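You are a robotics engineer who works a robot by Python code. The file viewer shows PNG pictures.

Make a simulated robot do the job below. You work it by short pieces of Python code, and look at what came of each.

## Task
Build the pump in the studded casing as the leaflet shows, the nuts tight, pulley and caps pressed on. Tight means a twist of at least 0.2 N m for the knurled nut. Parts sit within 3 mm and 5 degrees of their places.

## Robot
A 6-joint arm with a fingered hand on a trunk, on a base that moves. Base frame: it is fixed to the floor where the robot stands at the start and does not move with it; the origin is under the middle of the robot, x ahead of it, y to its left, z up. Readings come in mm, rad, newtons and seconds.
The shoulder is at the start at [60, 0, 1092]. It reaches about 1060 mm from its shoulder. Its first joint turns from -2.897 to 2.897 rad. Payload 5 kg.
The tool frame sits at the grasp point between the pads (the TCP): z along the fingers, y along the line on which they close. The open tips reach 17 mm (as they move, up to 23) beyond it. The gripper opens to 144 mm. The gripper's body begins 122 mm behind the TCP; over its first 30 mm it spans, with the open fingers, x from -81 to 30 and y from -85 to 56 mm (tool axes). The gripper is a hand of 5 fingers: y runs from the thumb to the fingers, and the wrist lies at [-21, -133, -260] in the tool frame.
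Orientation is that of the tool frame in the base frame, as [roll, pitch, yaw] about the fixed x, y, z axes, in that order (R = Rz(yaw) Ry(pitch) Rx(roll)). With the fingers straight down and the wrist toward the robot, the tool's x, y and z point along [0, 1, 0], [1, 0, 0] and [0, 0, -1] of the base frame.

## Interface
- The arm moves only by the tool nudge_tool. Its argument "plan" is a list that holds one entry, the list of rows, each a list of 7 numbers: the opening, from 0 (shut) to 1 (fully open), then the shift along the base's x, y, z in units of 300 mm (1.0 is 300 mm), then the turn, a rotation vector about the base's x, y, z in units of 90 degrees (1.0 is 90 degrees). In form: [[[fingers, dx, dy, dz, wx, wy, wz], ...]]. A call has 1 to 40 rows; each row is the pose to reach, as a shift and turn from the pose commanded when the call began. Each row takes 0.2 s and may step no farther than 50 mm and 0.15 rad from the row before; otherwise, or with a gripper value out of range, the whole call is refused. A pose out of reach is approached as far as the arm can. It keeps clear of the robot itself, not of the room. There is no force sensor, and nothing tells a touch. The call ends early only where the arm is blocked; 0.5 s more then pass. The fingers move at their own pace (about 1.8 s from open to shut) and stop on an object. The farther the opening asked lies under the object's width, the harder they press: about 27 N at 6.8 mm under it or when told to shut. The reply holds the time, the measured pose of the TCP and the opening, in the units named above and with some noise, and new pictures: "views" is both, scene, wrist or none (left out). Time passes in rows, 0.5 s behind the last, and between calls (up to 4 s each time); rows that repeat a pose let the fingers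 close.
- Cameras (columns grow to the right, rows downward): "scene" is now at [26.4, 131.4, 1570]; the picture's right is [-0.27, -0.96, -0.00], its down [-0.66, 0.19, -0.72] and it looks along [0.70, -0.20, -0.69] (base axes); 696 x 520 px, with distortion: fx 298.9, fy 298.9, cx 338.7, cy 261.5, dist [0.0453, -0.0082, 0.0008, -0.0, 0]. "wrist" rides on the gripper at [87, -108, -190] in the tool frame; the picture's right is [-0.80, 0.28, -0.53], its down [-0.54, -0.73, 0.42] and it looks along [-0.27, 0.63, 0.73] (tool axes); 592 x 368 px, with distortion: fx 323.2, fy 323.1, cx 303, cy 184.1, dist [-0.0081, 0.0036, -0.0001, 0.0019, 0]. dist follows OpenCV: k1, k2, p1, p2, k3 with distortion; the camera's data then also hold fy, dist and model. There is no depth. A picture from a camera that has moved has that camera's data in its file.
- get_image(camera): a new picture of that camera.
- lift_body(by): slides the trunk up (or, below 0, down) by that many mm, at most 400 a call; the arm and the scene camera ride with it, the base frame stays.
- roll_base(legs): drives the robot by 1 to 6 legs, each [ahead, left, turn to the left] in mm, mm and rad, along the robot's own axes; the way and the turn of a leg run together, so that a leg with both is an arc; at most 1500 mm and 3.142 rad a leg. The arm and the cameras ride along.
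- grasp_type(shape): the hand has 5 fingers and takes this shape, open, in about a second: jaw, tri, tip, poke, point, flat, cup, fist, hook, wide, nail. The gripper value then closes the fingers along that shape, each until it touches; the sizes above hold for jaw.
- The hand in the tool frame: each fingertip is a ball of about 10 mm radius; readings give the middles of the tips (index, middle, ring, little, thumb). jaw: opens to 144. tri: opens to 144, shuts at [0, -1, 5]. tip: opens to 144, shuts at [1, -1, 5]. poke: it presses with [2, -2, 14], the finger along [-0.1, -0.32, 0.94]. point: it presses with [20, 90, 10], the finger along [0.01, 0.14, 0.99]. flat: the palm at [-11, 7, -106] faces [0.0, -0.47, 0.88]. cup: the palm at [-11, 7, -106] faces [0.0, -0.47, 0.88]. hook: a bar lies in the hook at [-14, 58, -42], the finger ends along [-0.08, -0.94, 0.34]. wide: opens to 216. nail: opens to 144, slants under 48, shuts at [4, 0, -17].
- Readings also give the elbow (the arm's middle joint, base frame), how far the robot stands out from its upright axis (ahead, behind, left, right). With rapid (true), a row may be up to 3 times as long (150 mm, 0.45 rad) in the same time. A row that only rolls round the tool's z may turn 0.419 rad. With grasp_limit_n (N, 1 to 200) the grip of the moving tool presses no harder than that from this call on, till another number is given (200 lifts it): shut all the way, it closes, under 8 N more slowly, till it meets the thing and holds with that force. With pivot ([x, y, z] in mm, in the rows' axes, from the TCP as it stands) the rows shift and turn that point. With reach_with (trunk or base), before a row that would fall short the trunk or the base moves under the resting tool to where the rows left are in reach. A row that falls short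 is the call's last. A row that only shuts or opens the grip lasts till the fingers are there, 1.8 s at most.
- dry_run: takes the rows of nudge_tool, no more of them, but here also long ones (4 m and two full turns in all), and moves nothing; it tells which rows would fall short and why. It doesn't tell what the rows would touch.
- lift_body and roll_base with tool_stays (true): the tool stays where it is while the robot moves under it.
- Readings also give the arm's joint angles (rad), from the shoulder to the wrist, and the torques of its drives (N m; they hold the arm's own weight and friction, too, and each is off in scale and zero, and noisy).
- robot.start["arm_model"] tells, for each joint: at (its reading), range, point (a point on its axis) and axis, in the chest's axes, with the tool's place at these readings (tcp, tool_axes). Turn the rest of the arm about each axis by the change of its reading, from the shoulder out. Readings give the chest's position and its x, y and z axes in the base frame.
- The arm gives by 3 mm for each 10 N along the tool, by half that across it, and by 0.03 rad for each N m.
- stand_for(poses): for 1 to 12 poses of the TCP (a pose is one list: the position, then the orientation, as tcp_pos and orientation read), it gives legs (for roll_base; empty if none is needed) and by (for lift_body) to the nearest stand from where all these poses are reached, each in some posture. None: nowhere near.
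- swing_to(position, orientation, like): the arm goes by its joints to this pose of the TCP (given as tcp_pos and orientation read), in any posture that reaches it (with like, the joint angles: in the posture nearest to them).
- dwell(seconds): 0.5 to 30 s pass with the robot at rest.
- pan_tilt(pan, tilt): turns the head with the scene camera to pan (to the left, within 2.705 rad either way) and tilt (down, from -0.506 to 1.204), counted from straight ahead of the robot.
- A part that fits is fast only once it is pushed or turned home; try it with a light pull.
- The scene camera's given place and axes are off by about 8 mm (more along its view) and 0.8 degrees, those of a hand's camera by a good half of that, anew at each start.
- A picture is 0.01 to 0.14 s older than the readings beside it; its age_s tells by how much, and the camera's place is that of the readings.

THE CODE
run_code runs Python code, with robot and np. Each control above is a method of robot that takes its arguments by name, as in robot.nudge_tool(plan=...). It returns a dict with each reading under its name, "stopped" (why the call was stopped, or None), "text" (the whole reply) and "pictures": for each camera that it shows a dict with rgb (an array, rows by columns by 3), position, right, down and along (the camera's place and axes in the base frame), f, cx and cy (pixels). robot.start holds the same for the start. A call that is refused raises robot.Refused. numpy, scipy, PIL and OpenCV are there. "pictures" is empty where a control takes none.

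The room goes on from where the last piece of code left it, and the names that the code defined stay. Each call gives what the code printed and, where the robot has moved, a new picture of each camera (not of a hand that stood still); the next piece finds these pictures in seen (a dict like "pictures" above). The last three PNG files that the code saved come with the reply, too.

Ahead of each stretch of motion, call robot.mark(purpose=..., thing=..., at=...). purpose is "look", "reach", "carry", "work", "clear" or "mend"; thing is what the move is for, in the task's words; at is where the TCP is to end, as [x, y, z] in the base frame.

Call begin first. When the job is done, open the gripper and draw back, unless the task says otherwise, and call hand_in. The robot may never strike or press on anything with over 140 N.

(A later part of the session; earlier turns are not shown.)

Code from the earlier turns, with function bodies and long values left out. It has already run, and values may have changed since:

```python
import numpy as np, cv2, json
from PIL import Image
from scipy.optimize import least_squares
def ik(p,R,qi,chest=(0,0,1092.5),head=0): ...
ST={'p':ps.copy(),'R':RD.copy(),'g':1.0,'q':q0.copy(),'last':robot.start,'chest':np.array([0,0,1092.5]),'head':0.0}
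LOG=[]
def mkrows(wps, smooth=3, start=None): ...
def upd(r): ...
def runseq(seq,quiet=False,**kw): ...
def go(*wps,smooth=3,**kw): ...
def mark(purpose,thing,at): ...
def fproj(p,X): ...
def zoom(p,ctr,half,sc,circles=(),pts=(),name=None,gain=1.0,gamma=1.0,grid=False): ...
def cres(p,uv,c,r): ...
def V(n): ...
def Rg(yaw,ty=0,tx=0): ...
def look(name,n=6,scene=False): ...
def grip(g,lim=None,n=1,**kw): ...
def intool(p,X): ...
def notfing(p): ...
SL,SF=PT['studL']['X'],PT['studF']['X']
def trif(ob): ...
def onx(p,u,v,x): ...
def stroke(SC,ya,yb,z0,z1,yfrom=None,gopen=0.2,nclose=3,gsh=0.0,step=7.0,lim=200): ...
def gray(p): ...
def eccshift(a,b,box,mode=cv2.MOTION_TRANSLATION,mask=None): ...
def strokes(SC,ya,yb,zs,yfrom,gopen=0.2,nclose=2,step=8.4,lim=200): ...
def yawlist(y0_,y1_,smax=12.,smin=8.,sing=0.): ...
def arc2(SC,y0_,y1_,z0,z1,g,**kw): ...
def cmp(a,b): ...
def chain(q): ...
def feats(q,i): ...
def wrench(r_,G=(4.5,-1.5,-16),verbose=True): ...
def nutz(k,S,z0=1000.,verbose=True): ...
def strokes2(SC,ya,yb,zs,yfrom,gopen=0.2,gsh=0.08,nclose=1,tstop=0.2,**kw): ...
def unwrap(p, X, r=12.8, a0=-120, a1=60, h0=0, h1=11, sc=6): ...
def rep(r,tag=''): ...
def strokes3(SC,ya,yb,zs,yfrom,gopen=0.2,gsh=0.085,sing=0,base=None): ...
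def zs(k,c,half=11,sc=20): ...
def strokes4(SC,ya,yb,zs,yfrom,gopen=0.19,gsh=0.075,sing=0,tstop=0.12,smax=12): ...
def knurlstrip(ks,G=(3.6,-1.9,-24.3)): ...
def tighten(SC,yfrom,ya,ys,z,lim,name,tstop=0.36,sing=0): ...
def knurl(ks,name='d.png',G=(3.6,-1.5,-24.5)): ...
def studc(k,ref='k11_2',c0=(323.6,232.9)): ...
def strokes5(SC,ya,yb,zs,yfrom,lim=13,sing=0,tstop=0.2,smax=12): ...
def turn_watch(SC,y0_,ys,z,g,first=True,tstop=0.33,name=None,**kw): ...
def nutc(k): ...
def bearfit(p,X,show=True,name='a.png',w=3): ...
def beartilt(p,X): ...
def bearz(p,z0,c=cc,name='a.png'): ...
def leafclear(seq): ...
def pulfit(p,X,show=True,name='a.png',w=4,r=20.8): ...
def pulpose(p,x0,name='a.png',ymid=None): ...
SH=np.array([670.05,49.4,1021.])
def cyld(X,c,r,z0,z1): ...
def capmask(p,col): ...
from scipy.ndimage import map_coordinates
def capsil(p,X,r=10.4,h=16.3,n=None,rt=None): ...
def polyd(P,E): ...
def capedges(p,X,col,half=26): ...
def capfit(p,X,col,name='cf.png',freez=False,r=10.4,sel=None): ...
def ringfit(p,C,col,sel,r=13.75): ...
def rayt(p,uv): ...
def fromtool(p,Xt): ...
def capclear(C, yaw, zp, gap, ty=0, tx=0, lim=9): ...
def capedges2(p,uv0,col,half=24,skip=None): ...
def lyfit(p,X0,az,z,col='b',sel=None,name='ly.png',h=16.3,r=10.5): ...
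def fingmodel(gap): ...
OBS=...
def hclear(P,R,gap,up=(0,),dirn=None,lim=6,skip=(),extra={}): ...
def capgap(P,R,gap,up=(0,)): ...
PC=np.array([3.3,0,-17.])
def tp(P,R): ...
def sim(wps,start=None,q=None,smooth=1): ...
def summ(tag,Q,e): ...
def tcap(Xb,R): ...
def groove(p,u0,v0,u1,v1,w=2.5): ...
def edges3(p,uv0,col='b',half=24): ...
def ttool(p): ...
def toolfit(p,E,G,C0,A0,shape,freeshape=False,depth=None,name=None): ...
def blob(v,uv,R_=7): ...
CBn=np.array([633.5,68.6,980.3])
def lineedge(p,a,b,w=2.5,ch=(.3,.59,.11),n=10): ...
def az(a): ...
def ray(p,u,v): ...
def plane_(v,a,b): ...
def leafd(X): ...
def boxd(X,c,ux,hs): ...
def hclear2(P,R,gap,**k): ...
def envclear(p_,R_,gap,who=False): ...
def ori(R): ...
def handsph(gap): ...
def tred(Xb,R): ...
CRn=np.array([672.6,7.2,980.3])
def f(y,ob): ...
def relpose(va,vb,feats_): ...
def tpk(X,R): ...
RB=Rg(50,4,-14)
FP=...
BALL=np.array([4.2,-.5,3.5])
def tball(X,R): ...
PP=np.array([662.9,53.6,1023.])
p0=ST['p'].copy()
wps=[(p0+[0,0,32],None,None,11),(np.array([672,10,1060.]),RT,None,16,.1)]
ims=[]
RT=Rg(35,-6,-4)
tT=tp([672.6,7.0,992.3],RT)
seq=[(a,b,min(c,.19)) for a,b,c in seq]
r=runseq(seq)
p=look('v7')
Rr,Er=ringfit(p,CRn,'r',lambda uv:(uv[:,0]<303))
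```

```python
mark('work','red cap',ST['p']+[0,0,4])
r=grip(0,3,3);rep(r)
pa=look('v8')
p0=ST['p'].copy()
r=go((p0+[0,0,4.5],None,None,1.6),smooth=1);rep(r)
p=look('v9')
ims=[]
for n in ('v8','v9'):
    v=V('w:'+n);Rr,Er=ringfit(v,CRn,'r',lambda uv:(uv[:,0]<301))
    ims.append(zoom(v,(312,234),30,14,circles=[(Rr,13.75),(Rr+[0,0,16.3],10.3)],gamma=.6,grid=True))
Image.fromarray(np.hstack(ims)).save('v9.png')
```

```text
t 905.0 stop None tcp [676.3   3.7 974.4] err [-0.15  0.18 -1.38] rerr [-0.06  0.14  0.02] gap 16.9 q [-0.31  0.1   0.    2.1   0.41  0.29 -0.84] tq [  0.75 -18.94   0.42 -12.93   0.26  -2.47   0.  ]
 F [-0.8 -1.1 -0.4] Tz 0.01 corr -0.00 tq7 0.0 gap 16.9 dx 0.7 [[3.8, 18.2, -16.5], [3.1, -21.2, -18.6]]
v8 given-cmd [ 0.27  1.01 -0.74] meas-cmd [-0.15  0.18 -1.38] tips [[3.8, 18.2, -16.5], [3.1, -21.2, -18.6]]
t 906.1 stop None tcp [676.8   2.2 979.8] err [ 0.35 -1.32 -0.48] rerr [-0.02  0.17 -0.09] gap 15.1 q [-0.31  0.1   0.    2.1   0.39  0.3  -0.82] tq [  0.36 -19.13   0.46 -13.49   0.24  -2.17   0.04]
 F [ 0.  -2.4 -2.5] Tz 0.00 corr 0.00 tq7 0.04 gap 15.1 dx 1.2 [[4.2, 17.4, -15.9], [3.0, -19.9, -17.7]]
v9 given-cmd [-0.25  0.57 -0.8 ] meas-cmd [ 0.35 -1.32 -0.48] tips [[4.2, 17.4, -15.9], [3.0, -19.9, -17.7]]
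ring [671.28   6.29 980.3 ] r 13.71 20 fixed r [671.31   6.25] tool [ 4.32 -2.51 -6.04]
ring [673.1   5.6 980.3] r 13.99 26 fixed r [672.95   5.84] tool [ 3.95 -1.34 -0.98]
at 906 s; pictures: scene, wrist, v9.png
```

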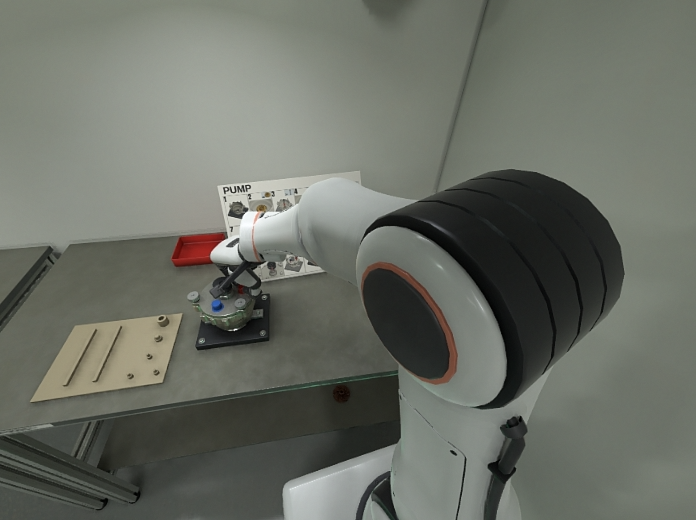

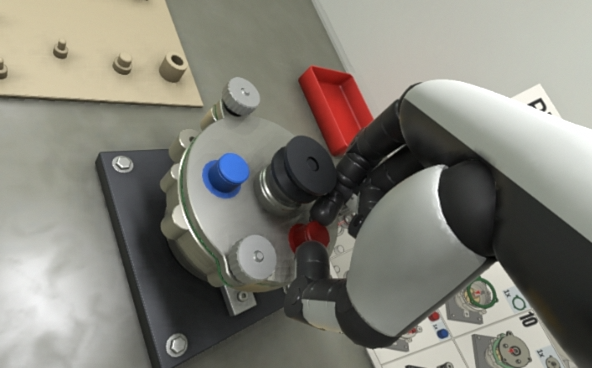

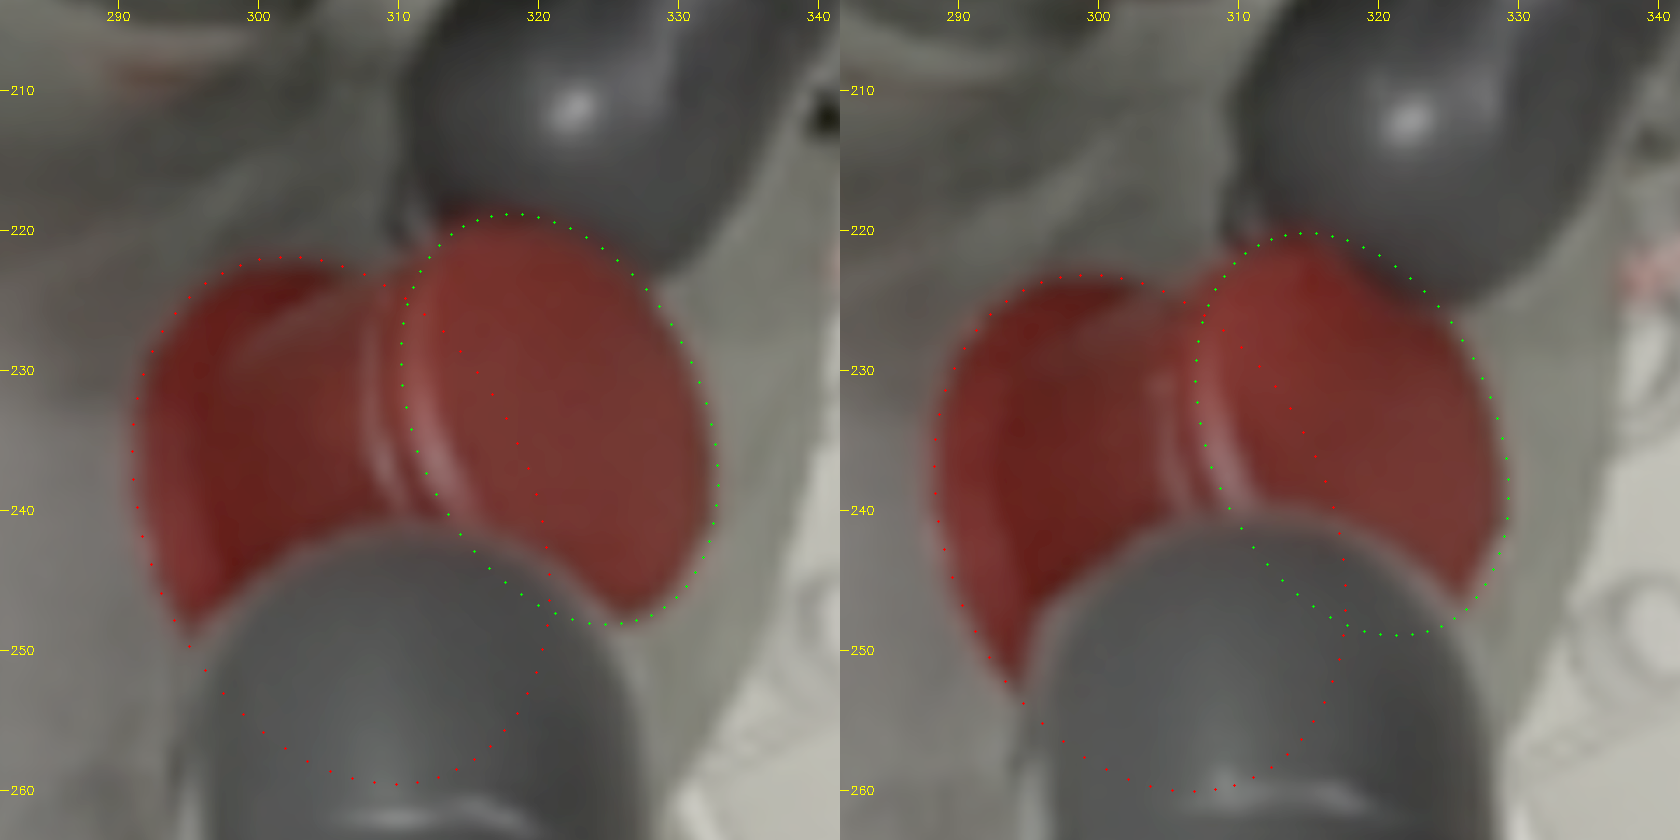

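```python
def capheight(n,C,col):
    v=V('w:'+n);nf=notfing(v) if n[0]!='v' or n in('v7','v8','v9') else (lambda E:np.ones(len(E),bool))
    up=fproj(v,C+[0,0,10])-fproj(v,C);up/=np.linalg.norm(up)
    m=capmask(v,col);c0=fproj(v,C+[0,0,6]);E=[]
    for a in np.radians(np.arange(0,360,4.)):
        t=np.arange(6,30,.1);val=map_coordinates(m,[c0[1]+t*np.sin(a),c0[0]+t*np.cos(a)],order=1);k0=np.where(val<.3*np.median(val[:30]))[0]
        if not len(k0): continue
        k0=k0[0];ins=np.median(val[max(0,k0-35):max(1,k0-15)]);out=np.median(val[k0+10:k0+25]) if k0+12<len(t) else 0;k=np.where(val[max(0,k0-25):]<(ins+out)/2)[0]
        if len(k): tt=t[max(0,k0-25)+k[0]];E.append(c0+tt*np.array([np.cos(a),np.sin(a)]))
    E=np.array(E);d=(E-c0)/np.linalg.norm(E-c0,axis=1)[:,None]@up
    Er=E[d<-.1];Et=E[d>.75]
    s1=least_squares(lambda y:cres(v,Er,np.r_[y,980.3],13.75),C[:2],loss='cauchy',f_scale=.2)
    s2=least_squares(lambda y:cres(v,Et,np.r_[s1.x,y[0]],9.9),[996.],loss='cauchy',f_scale=.2)
    return round(s2.x[0]-980.3,2),round(float(np.median(abs(s1.fun))),2),round(float(np.median(abs(s2.fun))),2)
for n in ('u4','u5','u6','u7','u8','v1','v2','v5','v6','v7','v8','v9'): print('blue',n,capheight(n,CBn,'b'))
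for n in ('v1','v5','v6'): print('red',n,capheight(n,CRn,'r'))
```

```text
blue u4 (np.float64(16.5), 0.08, 0.21)
blue u5 (np.float64(16.35), 0.13, 0.22)
blue u6 (np.float64(16.3), 0.11, 0.21)
blue u7 (np.float64(16.34), 0.09, 0.19)
blue u8 (np.float64(16.4), 0.14, 0.28)
blue v1 (np.float64(15.41), 0.15, 0.05)
blue v2 (np.float64(14.34), 0.31, 0.11)
blue v5 (np.float64(15.41), 0.26, 0.04)
blue v6 (np.float64(15.94), 0.08, 0.06)
blue v7 (np.float64(16.69), 0.08, 0.09)
blue v8 (np.float64(16.67), 0.07, 0.09)
blue v9 (np.float64(16.95), 0.05, 0.12)
red v1 (np.float64(16.2), 0.06, 0.15)
red v5 (np.float64(15.41), 0.19, 0.09)
red v6 (np.float64(16.44), 0.09, 0.06)
at 906 s; pictures: none, as the robot has not moved
```

```python
for yaw,ty,tx in ((42,-18,-4),(42,-24,-5),(45,-24,-6),(48,-30,-5)):
    R_=Rg(yaw,ty,tx);print(yaw,ty,tx,hclear([632.9,68.6,992.6],R_,27,up=(0,5,10,20,30),dirn=(0,0,1),lim=8,skip=('nb',)))
RU=Rg(43,-24,-5);p0=ST['p'].copy();R=ST['R']
PB=np.array([633.3,68.3,992.6])
wps=[(p0+[0,0,44],R,.19,14),(tp([640,25,1046],Rg(39,-15,2)),Rg(39,-15,2),.19,22,.08),(tp([628,68,1030],RU),RU,.19,22,.08),(tp(PB+[-1,.5,18],RU),RU,.19,14),(tp(PB,RU),RU,.19,5)]
seq=[(p0,R,.19)]+mkrows(wps,2,start=(p0,R,.19))
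q=ST['q'].copy();Q=[q]
for p_,R_,g_ in seq: q,e=ik(p_,R_,q,ST['chest'],ST['head']);Q.append(q)
summ('x',np.array(Q),e);print([min(hclear(p_+R_@PC,R_,27,lim=200,skip=('nr','nb','cov')).values()) for p_,R_,g_ in seq])
```

```text
42 -18 -4 {'Tcov': 1.6, 'IL': 1.7, 'Icov': 2.7, 'Mpul': 1.5, 'Rpul': 7.4}
42 -24 -5 {'Tcov': 1.2, 'IL': 1.7, 'Icov': 3.1, 'Mpul': 5.0}
45 -24 -6 {'TF': 6.7, 'Tcov': 0.7, 'IL': 2.5, 'Icov': 3.5, 'Mpul': 6.0}
48 -30 -5 {'TF': 5.1, 'Tcov': 1.1, 'IL': 1.2, 'Icov': 3.1}
x n 18 err 0.0 qend [-0.61  0.05  0.    2.21 -1.33  0.28  0.82] min|q6| 0.28 maxdq 0.3 q5 -1.33 0.39 q7 -0.82 0.82
[5.2, 4.6, 4.6, 4.7, 9.5, 10.8, 9.8, 10.6, 8.9, 4.6, 7.8, 11.5, 10.5, 10.0, 9.8, 7.2, 3.6, 1.7]
at 906 s; pictures: none, as the robot has not moved
```

```python
RU=Rg(44,-24,-6);PB=np.array([633.4,68.3,993.0])
wps=[(p0+[0,0,48],R,.19,16),(tp([638,25,1053],Rg(39,-15,2)),Rg(39,-15,2),.19,22,.08),(tp([626,68,1036],RU),RU,.19,22,.08),(tp(PB+[-1,.5,18],RU),RU,.19,14),(tp(PB,RU),RU,.19,5)]
seq=[(p0,R,.19)]+mkrows(wps,2,start=(p0,R,.19))
print([min(hclear(p_+R_@PC,R_,27,lim=200,skip=('nr','nb','cov')).values()) for p_,R_,g_ in seq])
mark('reach','blue cap',tp(PB,RU))
r=runseq(seq,grasp_limit_n=200);rep(r)
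p=look('v10')
Cr,E=ringfit(p,CBn,'b',lambda uv:uv[:,0]<301)
print('axis at pinch',intool(p,Cr+[0,0,12.5]))
zoom(p,(312,234),32,14,circles=[(Cr,13.75),(Cr+[0,0,16.3],10.3)],gamma=.6,grid=True,name='v10.png');
```

```text
[5.2, 4.6, 4.6, 10.5, 14.9, 15.3, 17.1, 15.8, 11.5, 13.3, 14.0, 11.1, 10.3, 8.9, 7.6, 4.6, 2.8]
t 910.6 stop None tcp [640.4  62.  978. ] err [-0.96 -0.19 -0.89] rerr [-0.07 -0.06 -0.13] gap 27.9 q [-0.6   0.04  0.    2.23 -1.44  0.26  0.93] tq [  0.14 -17.44   0.22 -12.64  -0.61  -0.49   0.06]
 F [ 0.2 -7.1 -4.1] Tz 0.09 corr 0.09 tq7 0.06 gap 27.9 dx -0.1 [[2.5, 24.3, -15.9], [2.6, -24.8, -17.8]]
v10 given-cmd [-0.95  0.46 -1.12] meas-cmd [-0.96 -0.19 -0.89] tips [[2.5, 24.3, -15.9], [2.6, -24.8, -17.8]]
ring [630.98  68.38 980.3 ] r 13.72 32 fixed r [631.01  68.35] tool [ 9.16 -2.47 -6.75]
axis at pinch [  4.09  -1.15 -18.1 ]
at 911 s; pictures: scene, wrist, v10.png
```

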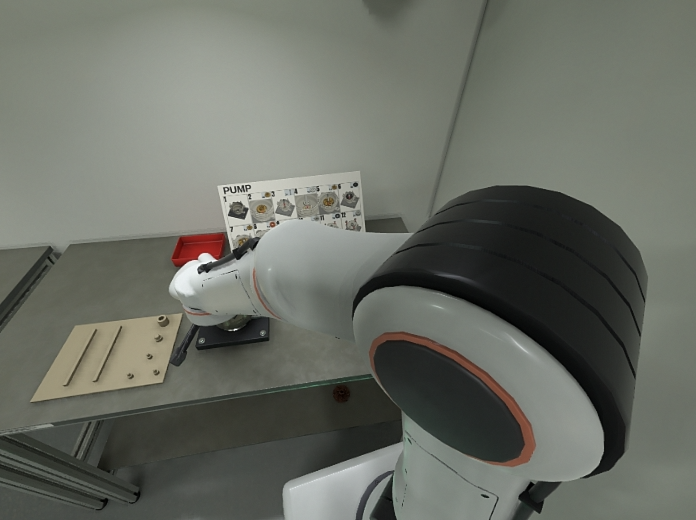

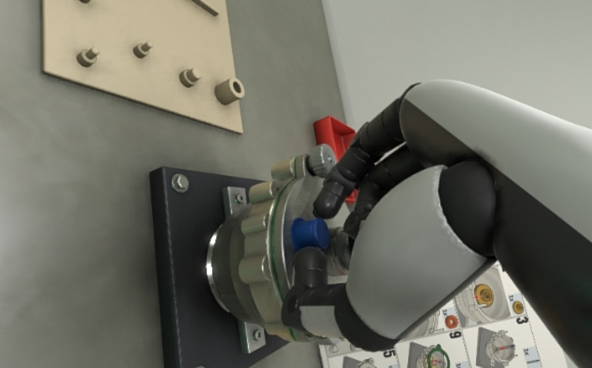

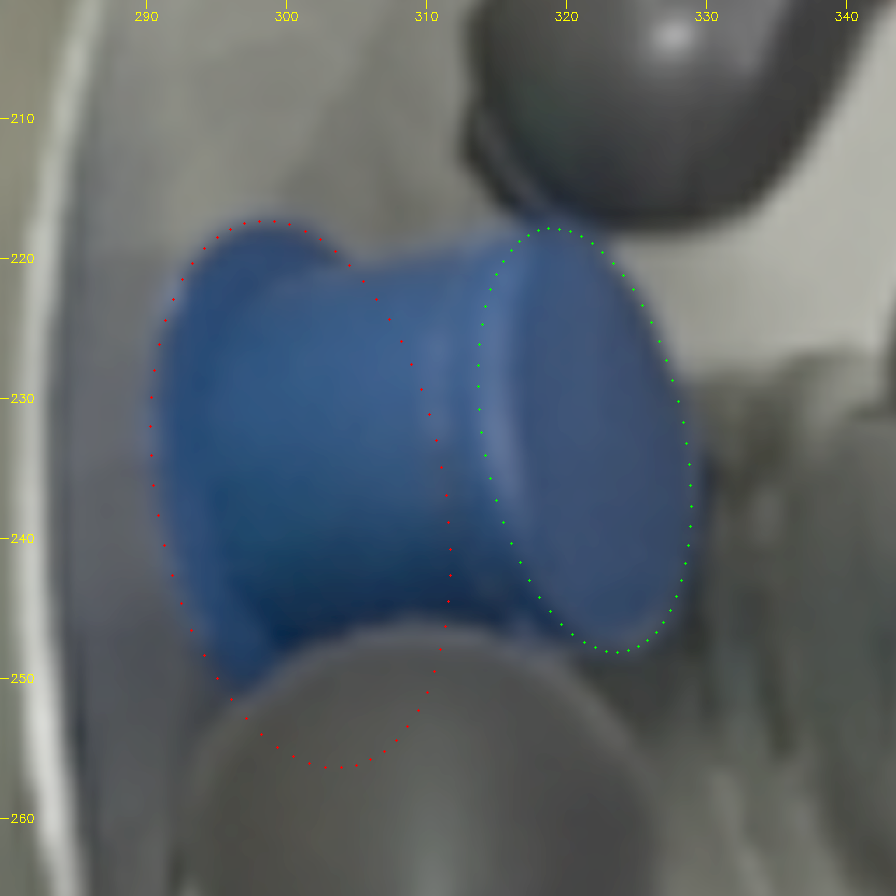

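```python
mark('work','blue cap',ST['p']+[0,0,4])
r=grip(0,3,3);rep(r)
pa=look('v11')
p0=ST['p'].copy()
r=go((p0+[0,0,4.5],None,None,1.6),smooth=1);rep(r)
p=look('v12')
ims=[]
for n in ('v11','v12'):
    v=V('w:'+n);Rr,Er=ringfit(v,CBn,'b',lambda uv:(uv[:,0]<300))
    ims.append(zoom(v,(312,234),30,14,circles=[(Rr,13.75),(Rr+[0,0,16.3],10.3)],gamma=.6,grid=True))
Image.fromarray(np.hstack(ims)).save('v12.png')
```

```text
t 912.0 stop None tcp [640.8  62.4 977.7] err [-0.56  0.21 -1.19] rerr [-0.22 -0.06 -0.23] gap 17.4 q [-0.61  0.05  0.    2.22 -1.44  0.26  0.93] tq [  0.42 -17.28   0.38 -12.52  -0.54   0.05   0.03]
 F [-0.7 -9.4 -5.6] Tz 0.14 corr 0.13 tq7 0.03 gap 17.4 dx 1.5 [[4.3, 18.3, -16.2], [2.8, -20.3, -18.4]]
v11 given-cmd [-0.78  1.56  0.31] meas-cmd [-0.56  0.21 -1.19] tips [[4.3, 18.3, -16.2], [2.8, -20.3, -18.4]]
t 912.9 stop None tcp [641.   62.5 982.3] err [-0.36  0.31 -1.09] rerr [-0.22 -0.06 -0.23] gap 16.9 q [-0.61  0.04  0.    2.22 -1.4   0.26  0.88] tq [  0.2  -17.81   0.29 -13.47  -0.54  -0.27   0.05]
 F [-0.7 -8.4 -6.4] Tz 0.13 corr 0.11 tq7 0.05 gap 16.9 dx 1.5 [[4.3, 18.3, -16.2], [2.8, -20.3, -18.4]]
v12 given-cmd [-0.08  0.48 -2.25] meas-cmd [-0.36  0.31 -1.09] tips [[4.3, 18.3, -16.2], [2.8, -20.3, -18.4]]
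ring [631.61  68.68 980.3 ] r 13.48 27 fixed r [631.85  68.45] tool [ 8.89 -2.38 -6.3 ]
ring [632.42  68.28 980.3 ] r 13.62 36 fixed r [632.53  68.16] tool [10.04 -2.49 -2.67]
at 913 s; pictures: scene, wrist, v12.png
```

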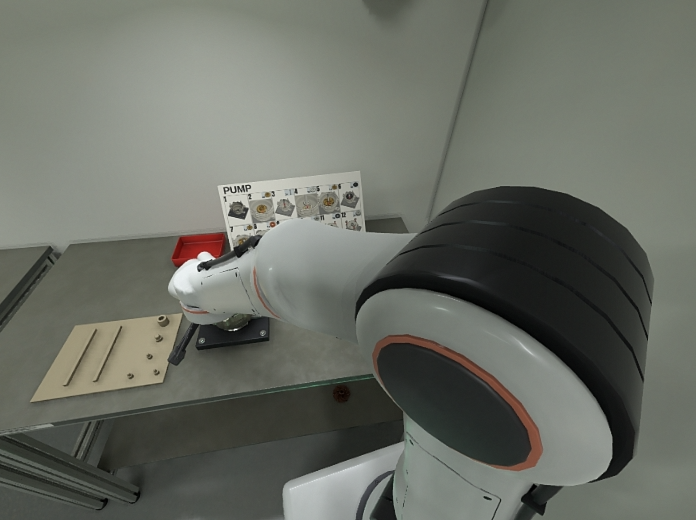

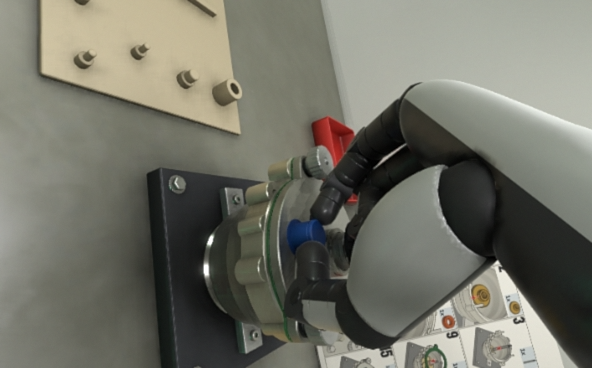

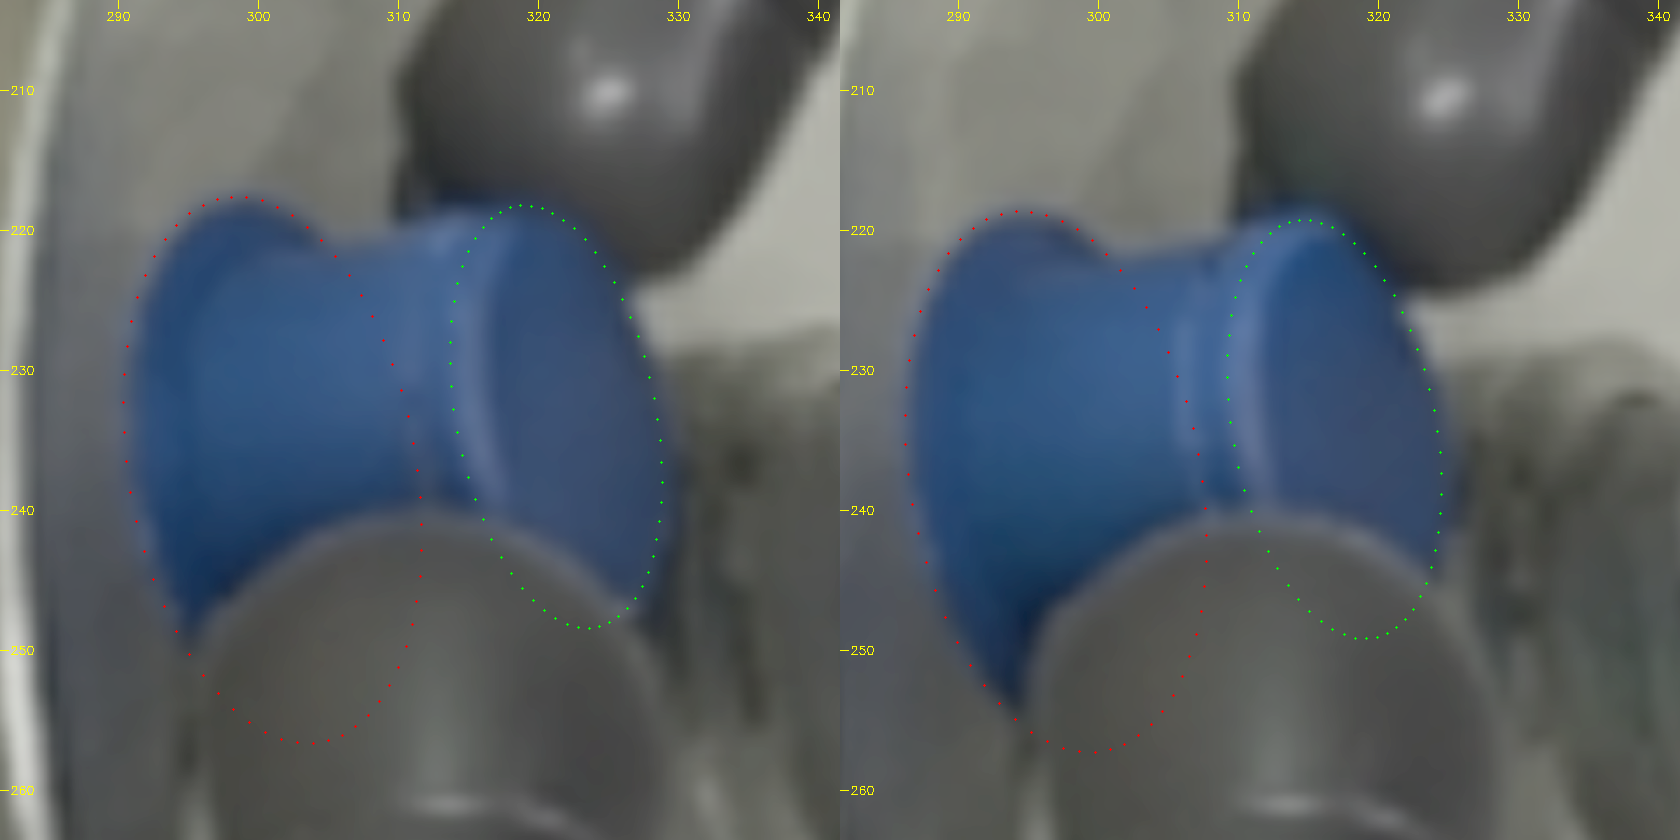

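```python
p0=ST['p'].copy();R=ST['R']
tg=np.array([560,-90,1120.]);RF=Rg(35,0,8)
wps=[(p0+[-3,2,48],R,.2,16),(np.array([600,20,1090.]),Rg(40,-12,4),.6,30,.07),(tg,RF,1.0,36,.07)]
seq=[(p0,R,.2)]+mkrows(wps,3,start=(p0,R,.2))
q=ST['q'].copy();Q=[q]
for p_,R_,g_ in seq: q,e=ik(p_,R_,q,ST['chest'],ST['head']);Q.append(q)
summ('x',np.array(Q),e);print([(round(p_[2]),round(g_,2)) for p_,R_,g_ in seq])
if abs(np.diff(np.array(Q),axis=0)).max()<.6:
    mark('clear','pump',tg)
    r=runseq(seq,grasp_limit_n=200)
    p=look('z1',scene=True)
    s_=V('s:z1');Image.fromarray(s_['rgb'][170:420,20:400]).resize((1520,1000),Image.BICUBIC).save('z1s.png')
    zoom(p,np.array([670,49,985.]),70,7,gamma=.7,name='z1.png')
```

```text
x n 16 err 0.0 qend [-0.13 -0.26  0.    2.05 -0.01  1.08 -0.89] min|q6| 0.25 maxdq 0.21 q5 -1.4 -0.01 q7 -0.89 0.88
[(983, 0.2), (987, 0.2), (995, 0.2), (1007, 0.2), (1019, 0.2), (1031, 0.23), (1043, 0.28), (1055, 0.36), (1067, 0.44), (1078, 0.52), (1089, 0.61), (1098, 0.7), (1105, 0.8), (1112, 0.9), (1118, 0.97), (1120, 1.0)]
t 917.4 stop None tcp [ 560.6  -90.4 1119.5] err [ 0.6 -0.4 -0.5] rerr [ 0.33 -0.26  0.13] gap 128.5 q [-0.13 -0.27  0.    2.05  0.    1.07 -0.9 ] tq [  0.03 -11.81   0.3  -14.61   1.05  -1.49  -0.01]
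z1 given-cmd [ 0.62 -0.9  -0.1 ] meas-cmd [ 0.6 -0.4 -0.5] tips [[0.3, 72.4, 6.1], [-0.7, -74.5, 3.5]]
at 918 s; pictures: scene, wrist, z1s.png, z1.png
```

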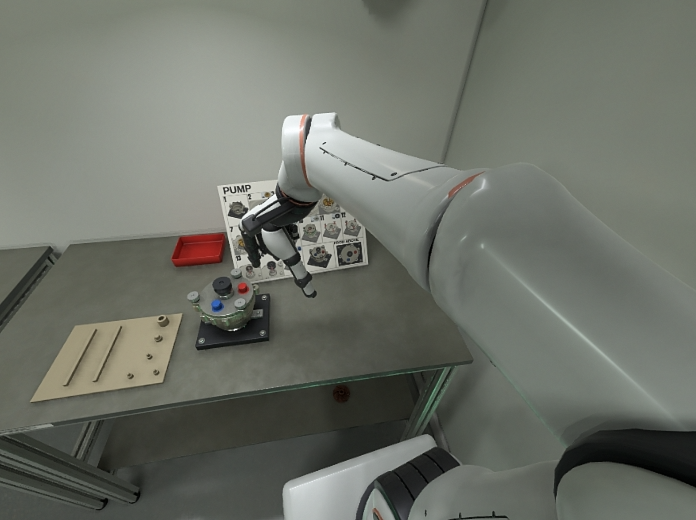

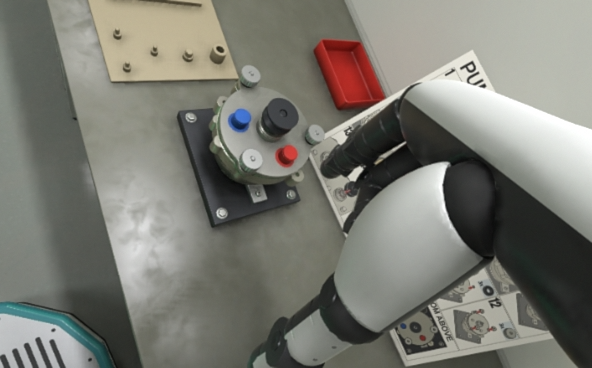

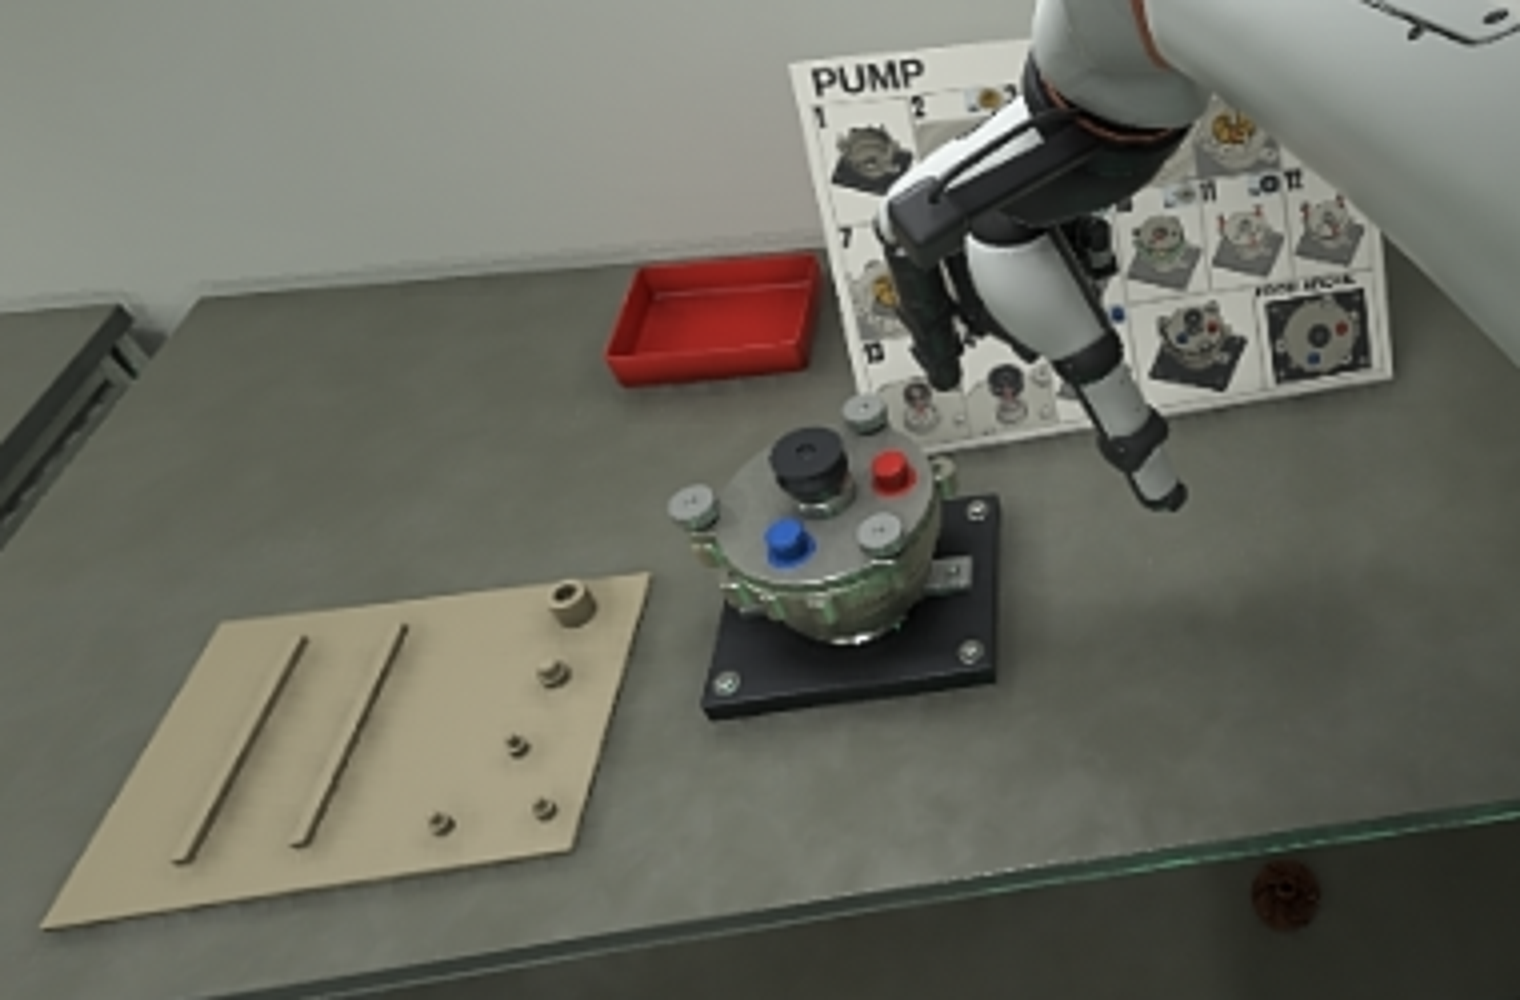

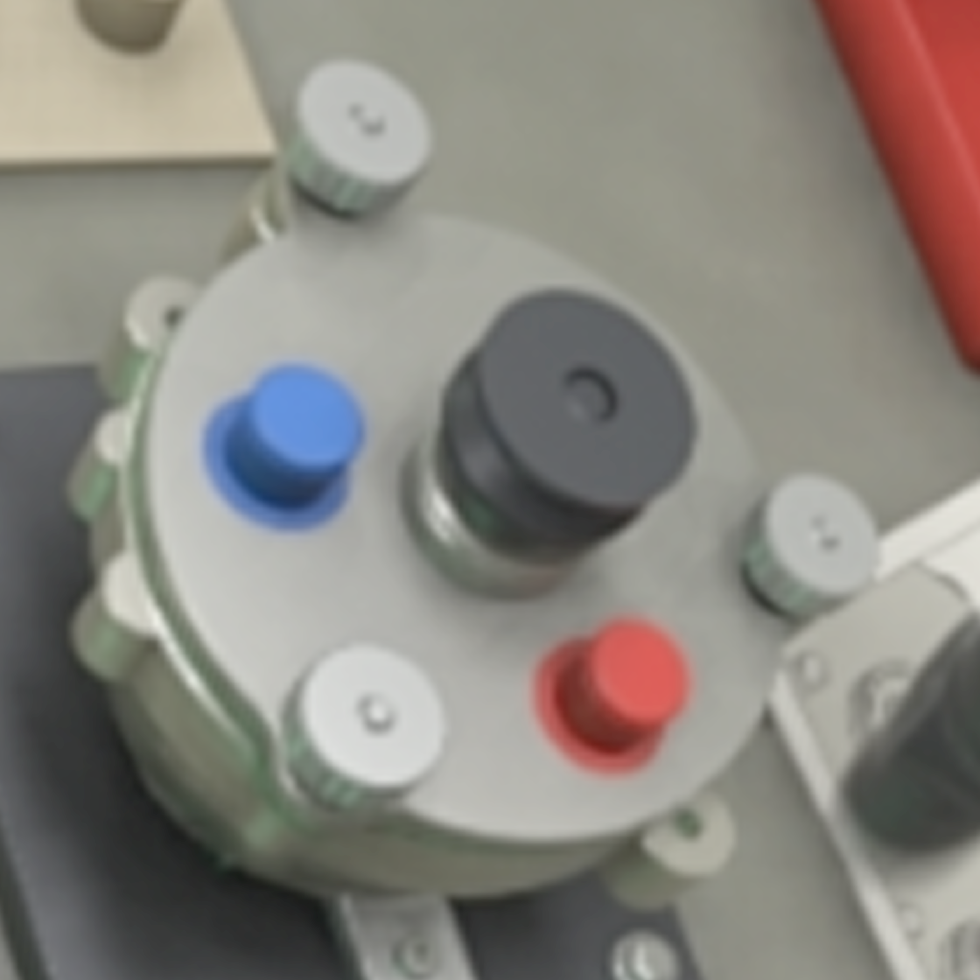

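```python
a=V('s:p13')['rgb'].astype(float);b=V('s:z1')['rgb'].astype(float)
for nm,(y0,y1,x0,x1) in dict(tray=(238,268,168,200),board=(310,405,28,185),plate=(325,352,193,272),leaflet=(235,272,345,372)).items():
    print(nm,np.round(cv2.phaseCorrelate(a[y0:y1,x0:x1].mean(2),b[y0:y1,x0:x1].mean(2))[0],2))
v=V('w:r16');o=np.array([-1.0,0.3,-1.2])
ims=[zoom(v,(312,245),(45,105),5,gamma=.6,circles=[(np.r_[SL[:2],998.7]+o,13),(np.r_[SH[:2],1000.5]+o,14),(np.r_[SH[:2],1023]+o,20.7),(CBn+o,13.75)])]
v=V('w:v7');o=np.array([-1.0,-.9,0])
ims.append(zoom(v,(265,185),(70,105),5,gamma=.6,circles=[(np.r_[SL[:2],998.7]+o,13),(np.r_[SF[:2],998.7]+o,13),(np.r_[SH[:2],1000.5]+o,14),(np.r_[SH[:2],1023]+o,20.7),(CBn+o,13.75)]))
Image.fromarray(np.hstack(ims)).save('fin.png')
```

```text
tray [ 2.1 -0.5]
board [0. 0.]
plate [-0.05  0.54]
leaflet [3.35 6.65]
at 918 s; pictures: fin.png
```

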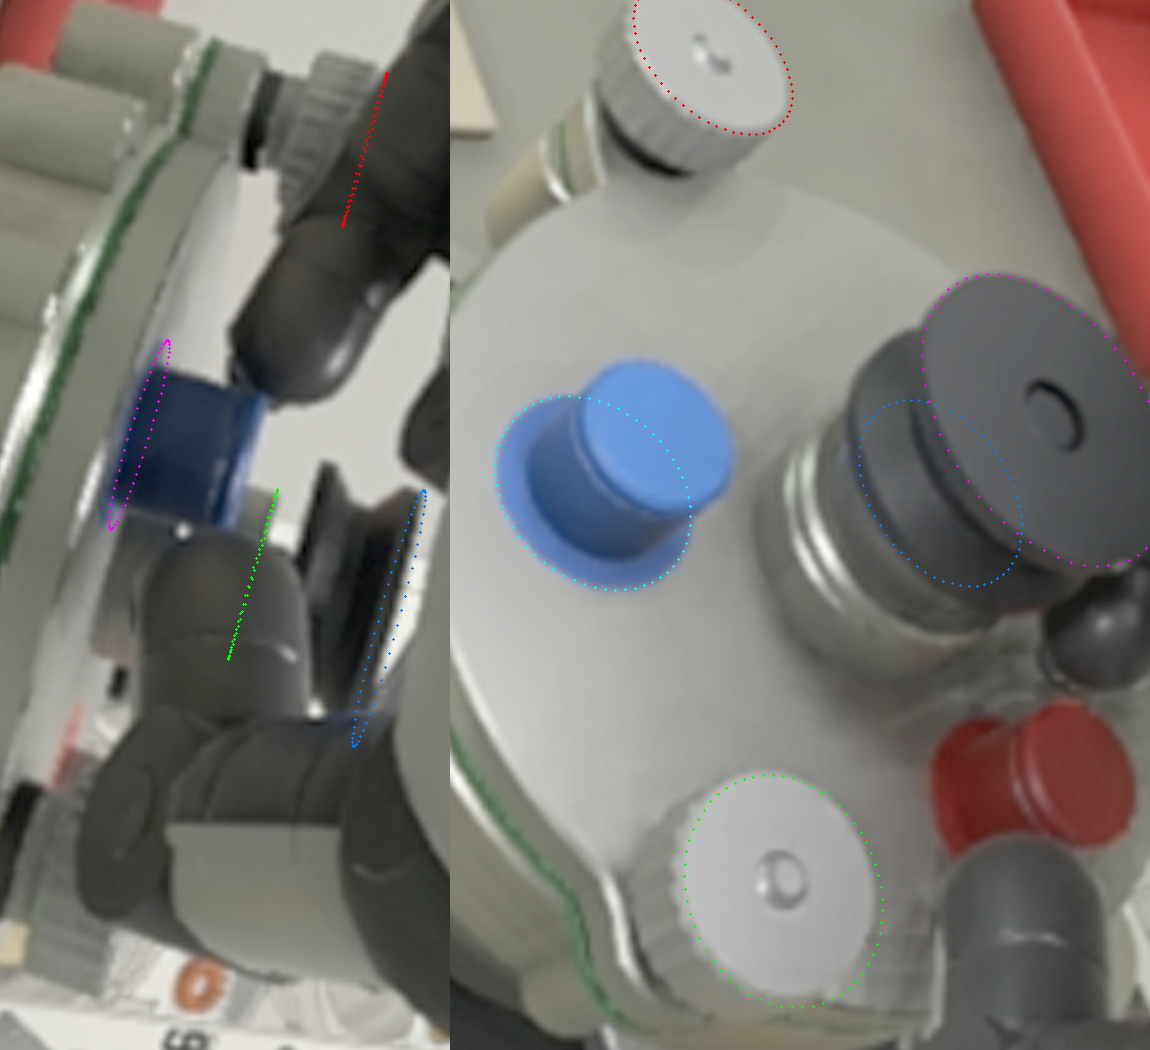

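```python
a=V('s:q1')['rgb'].astype(float)
for nm,(y0,y1,x0,x1) in dict(tray=(230,267,166,228),board=(310,405,28,185),plate=(328,352,193,255),leaflet=(178,225,212,240)).items():
    print(nm,np.round(cv2.phaseCorrelate(a[y0:y1,x0:x1].mean(2),b[y0:y1,x0:x1].mean(2))[0],2))
Image.fromarray(np.hstack([a[175:290,160:260],b[175:290,160:260]]).astype(np.uint8)).resize((1400,805),Image.BICUBIC).save('fin2.png')
```

```text
tray [0.04 0.  ]
board [ 0.01 -0.04]
plate [0.01 0.01]
leaflet [0.07 0.01]
at 918 s; pictures: fin2.png
```

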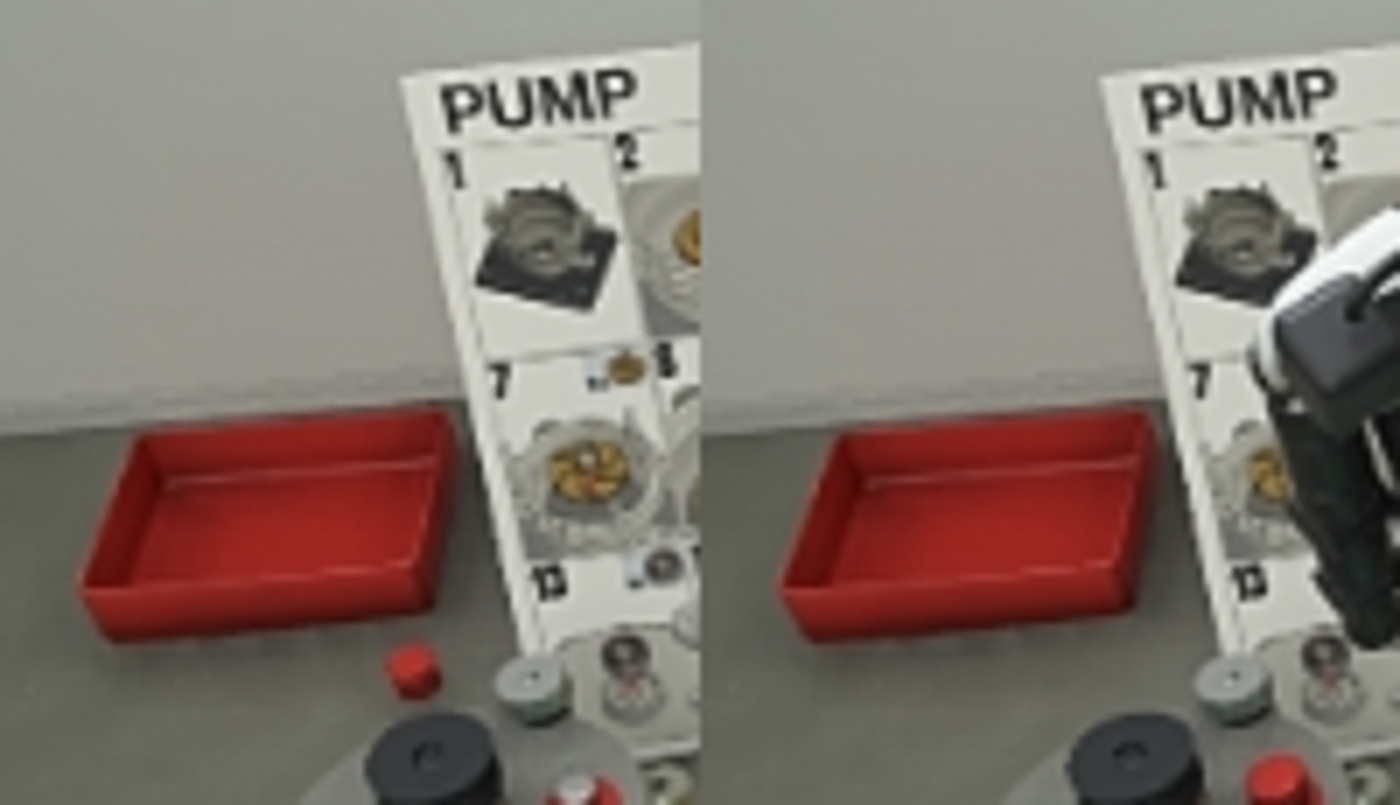

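Request:
hand_in()

```text
Handed in.
```

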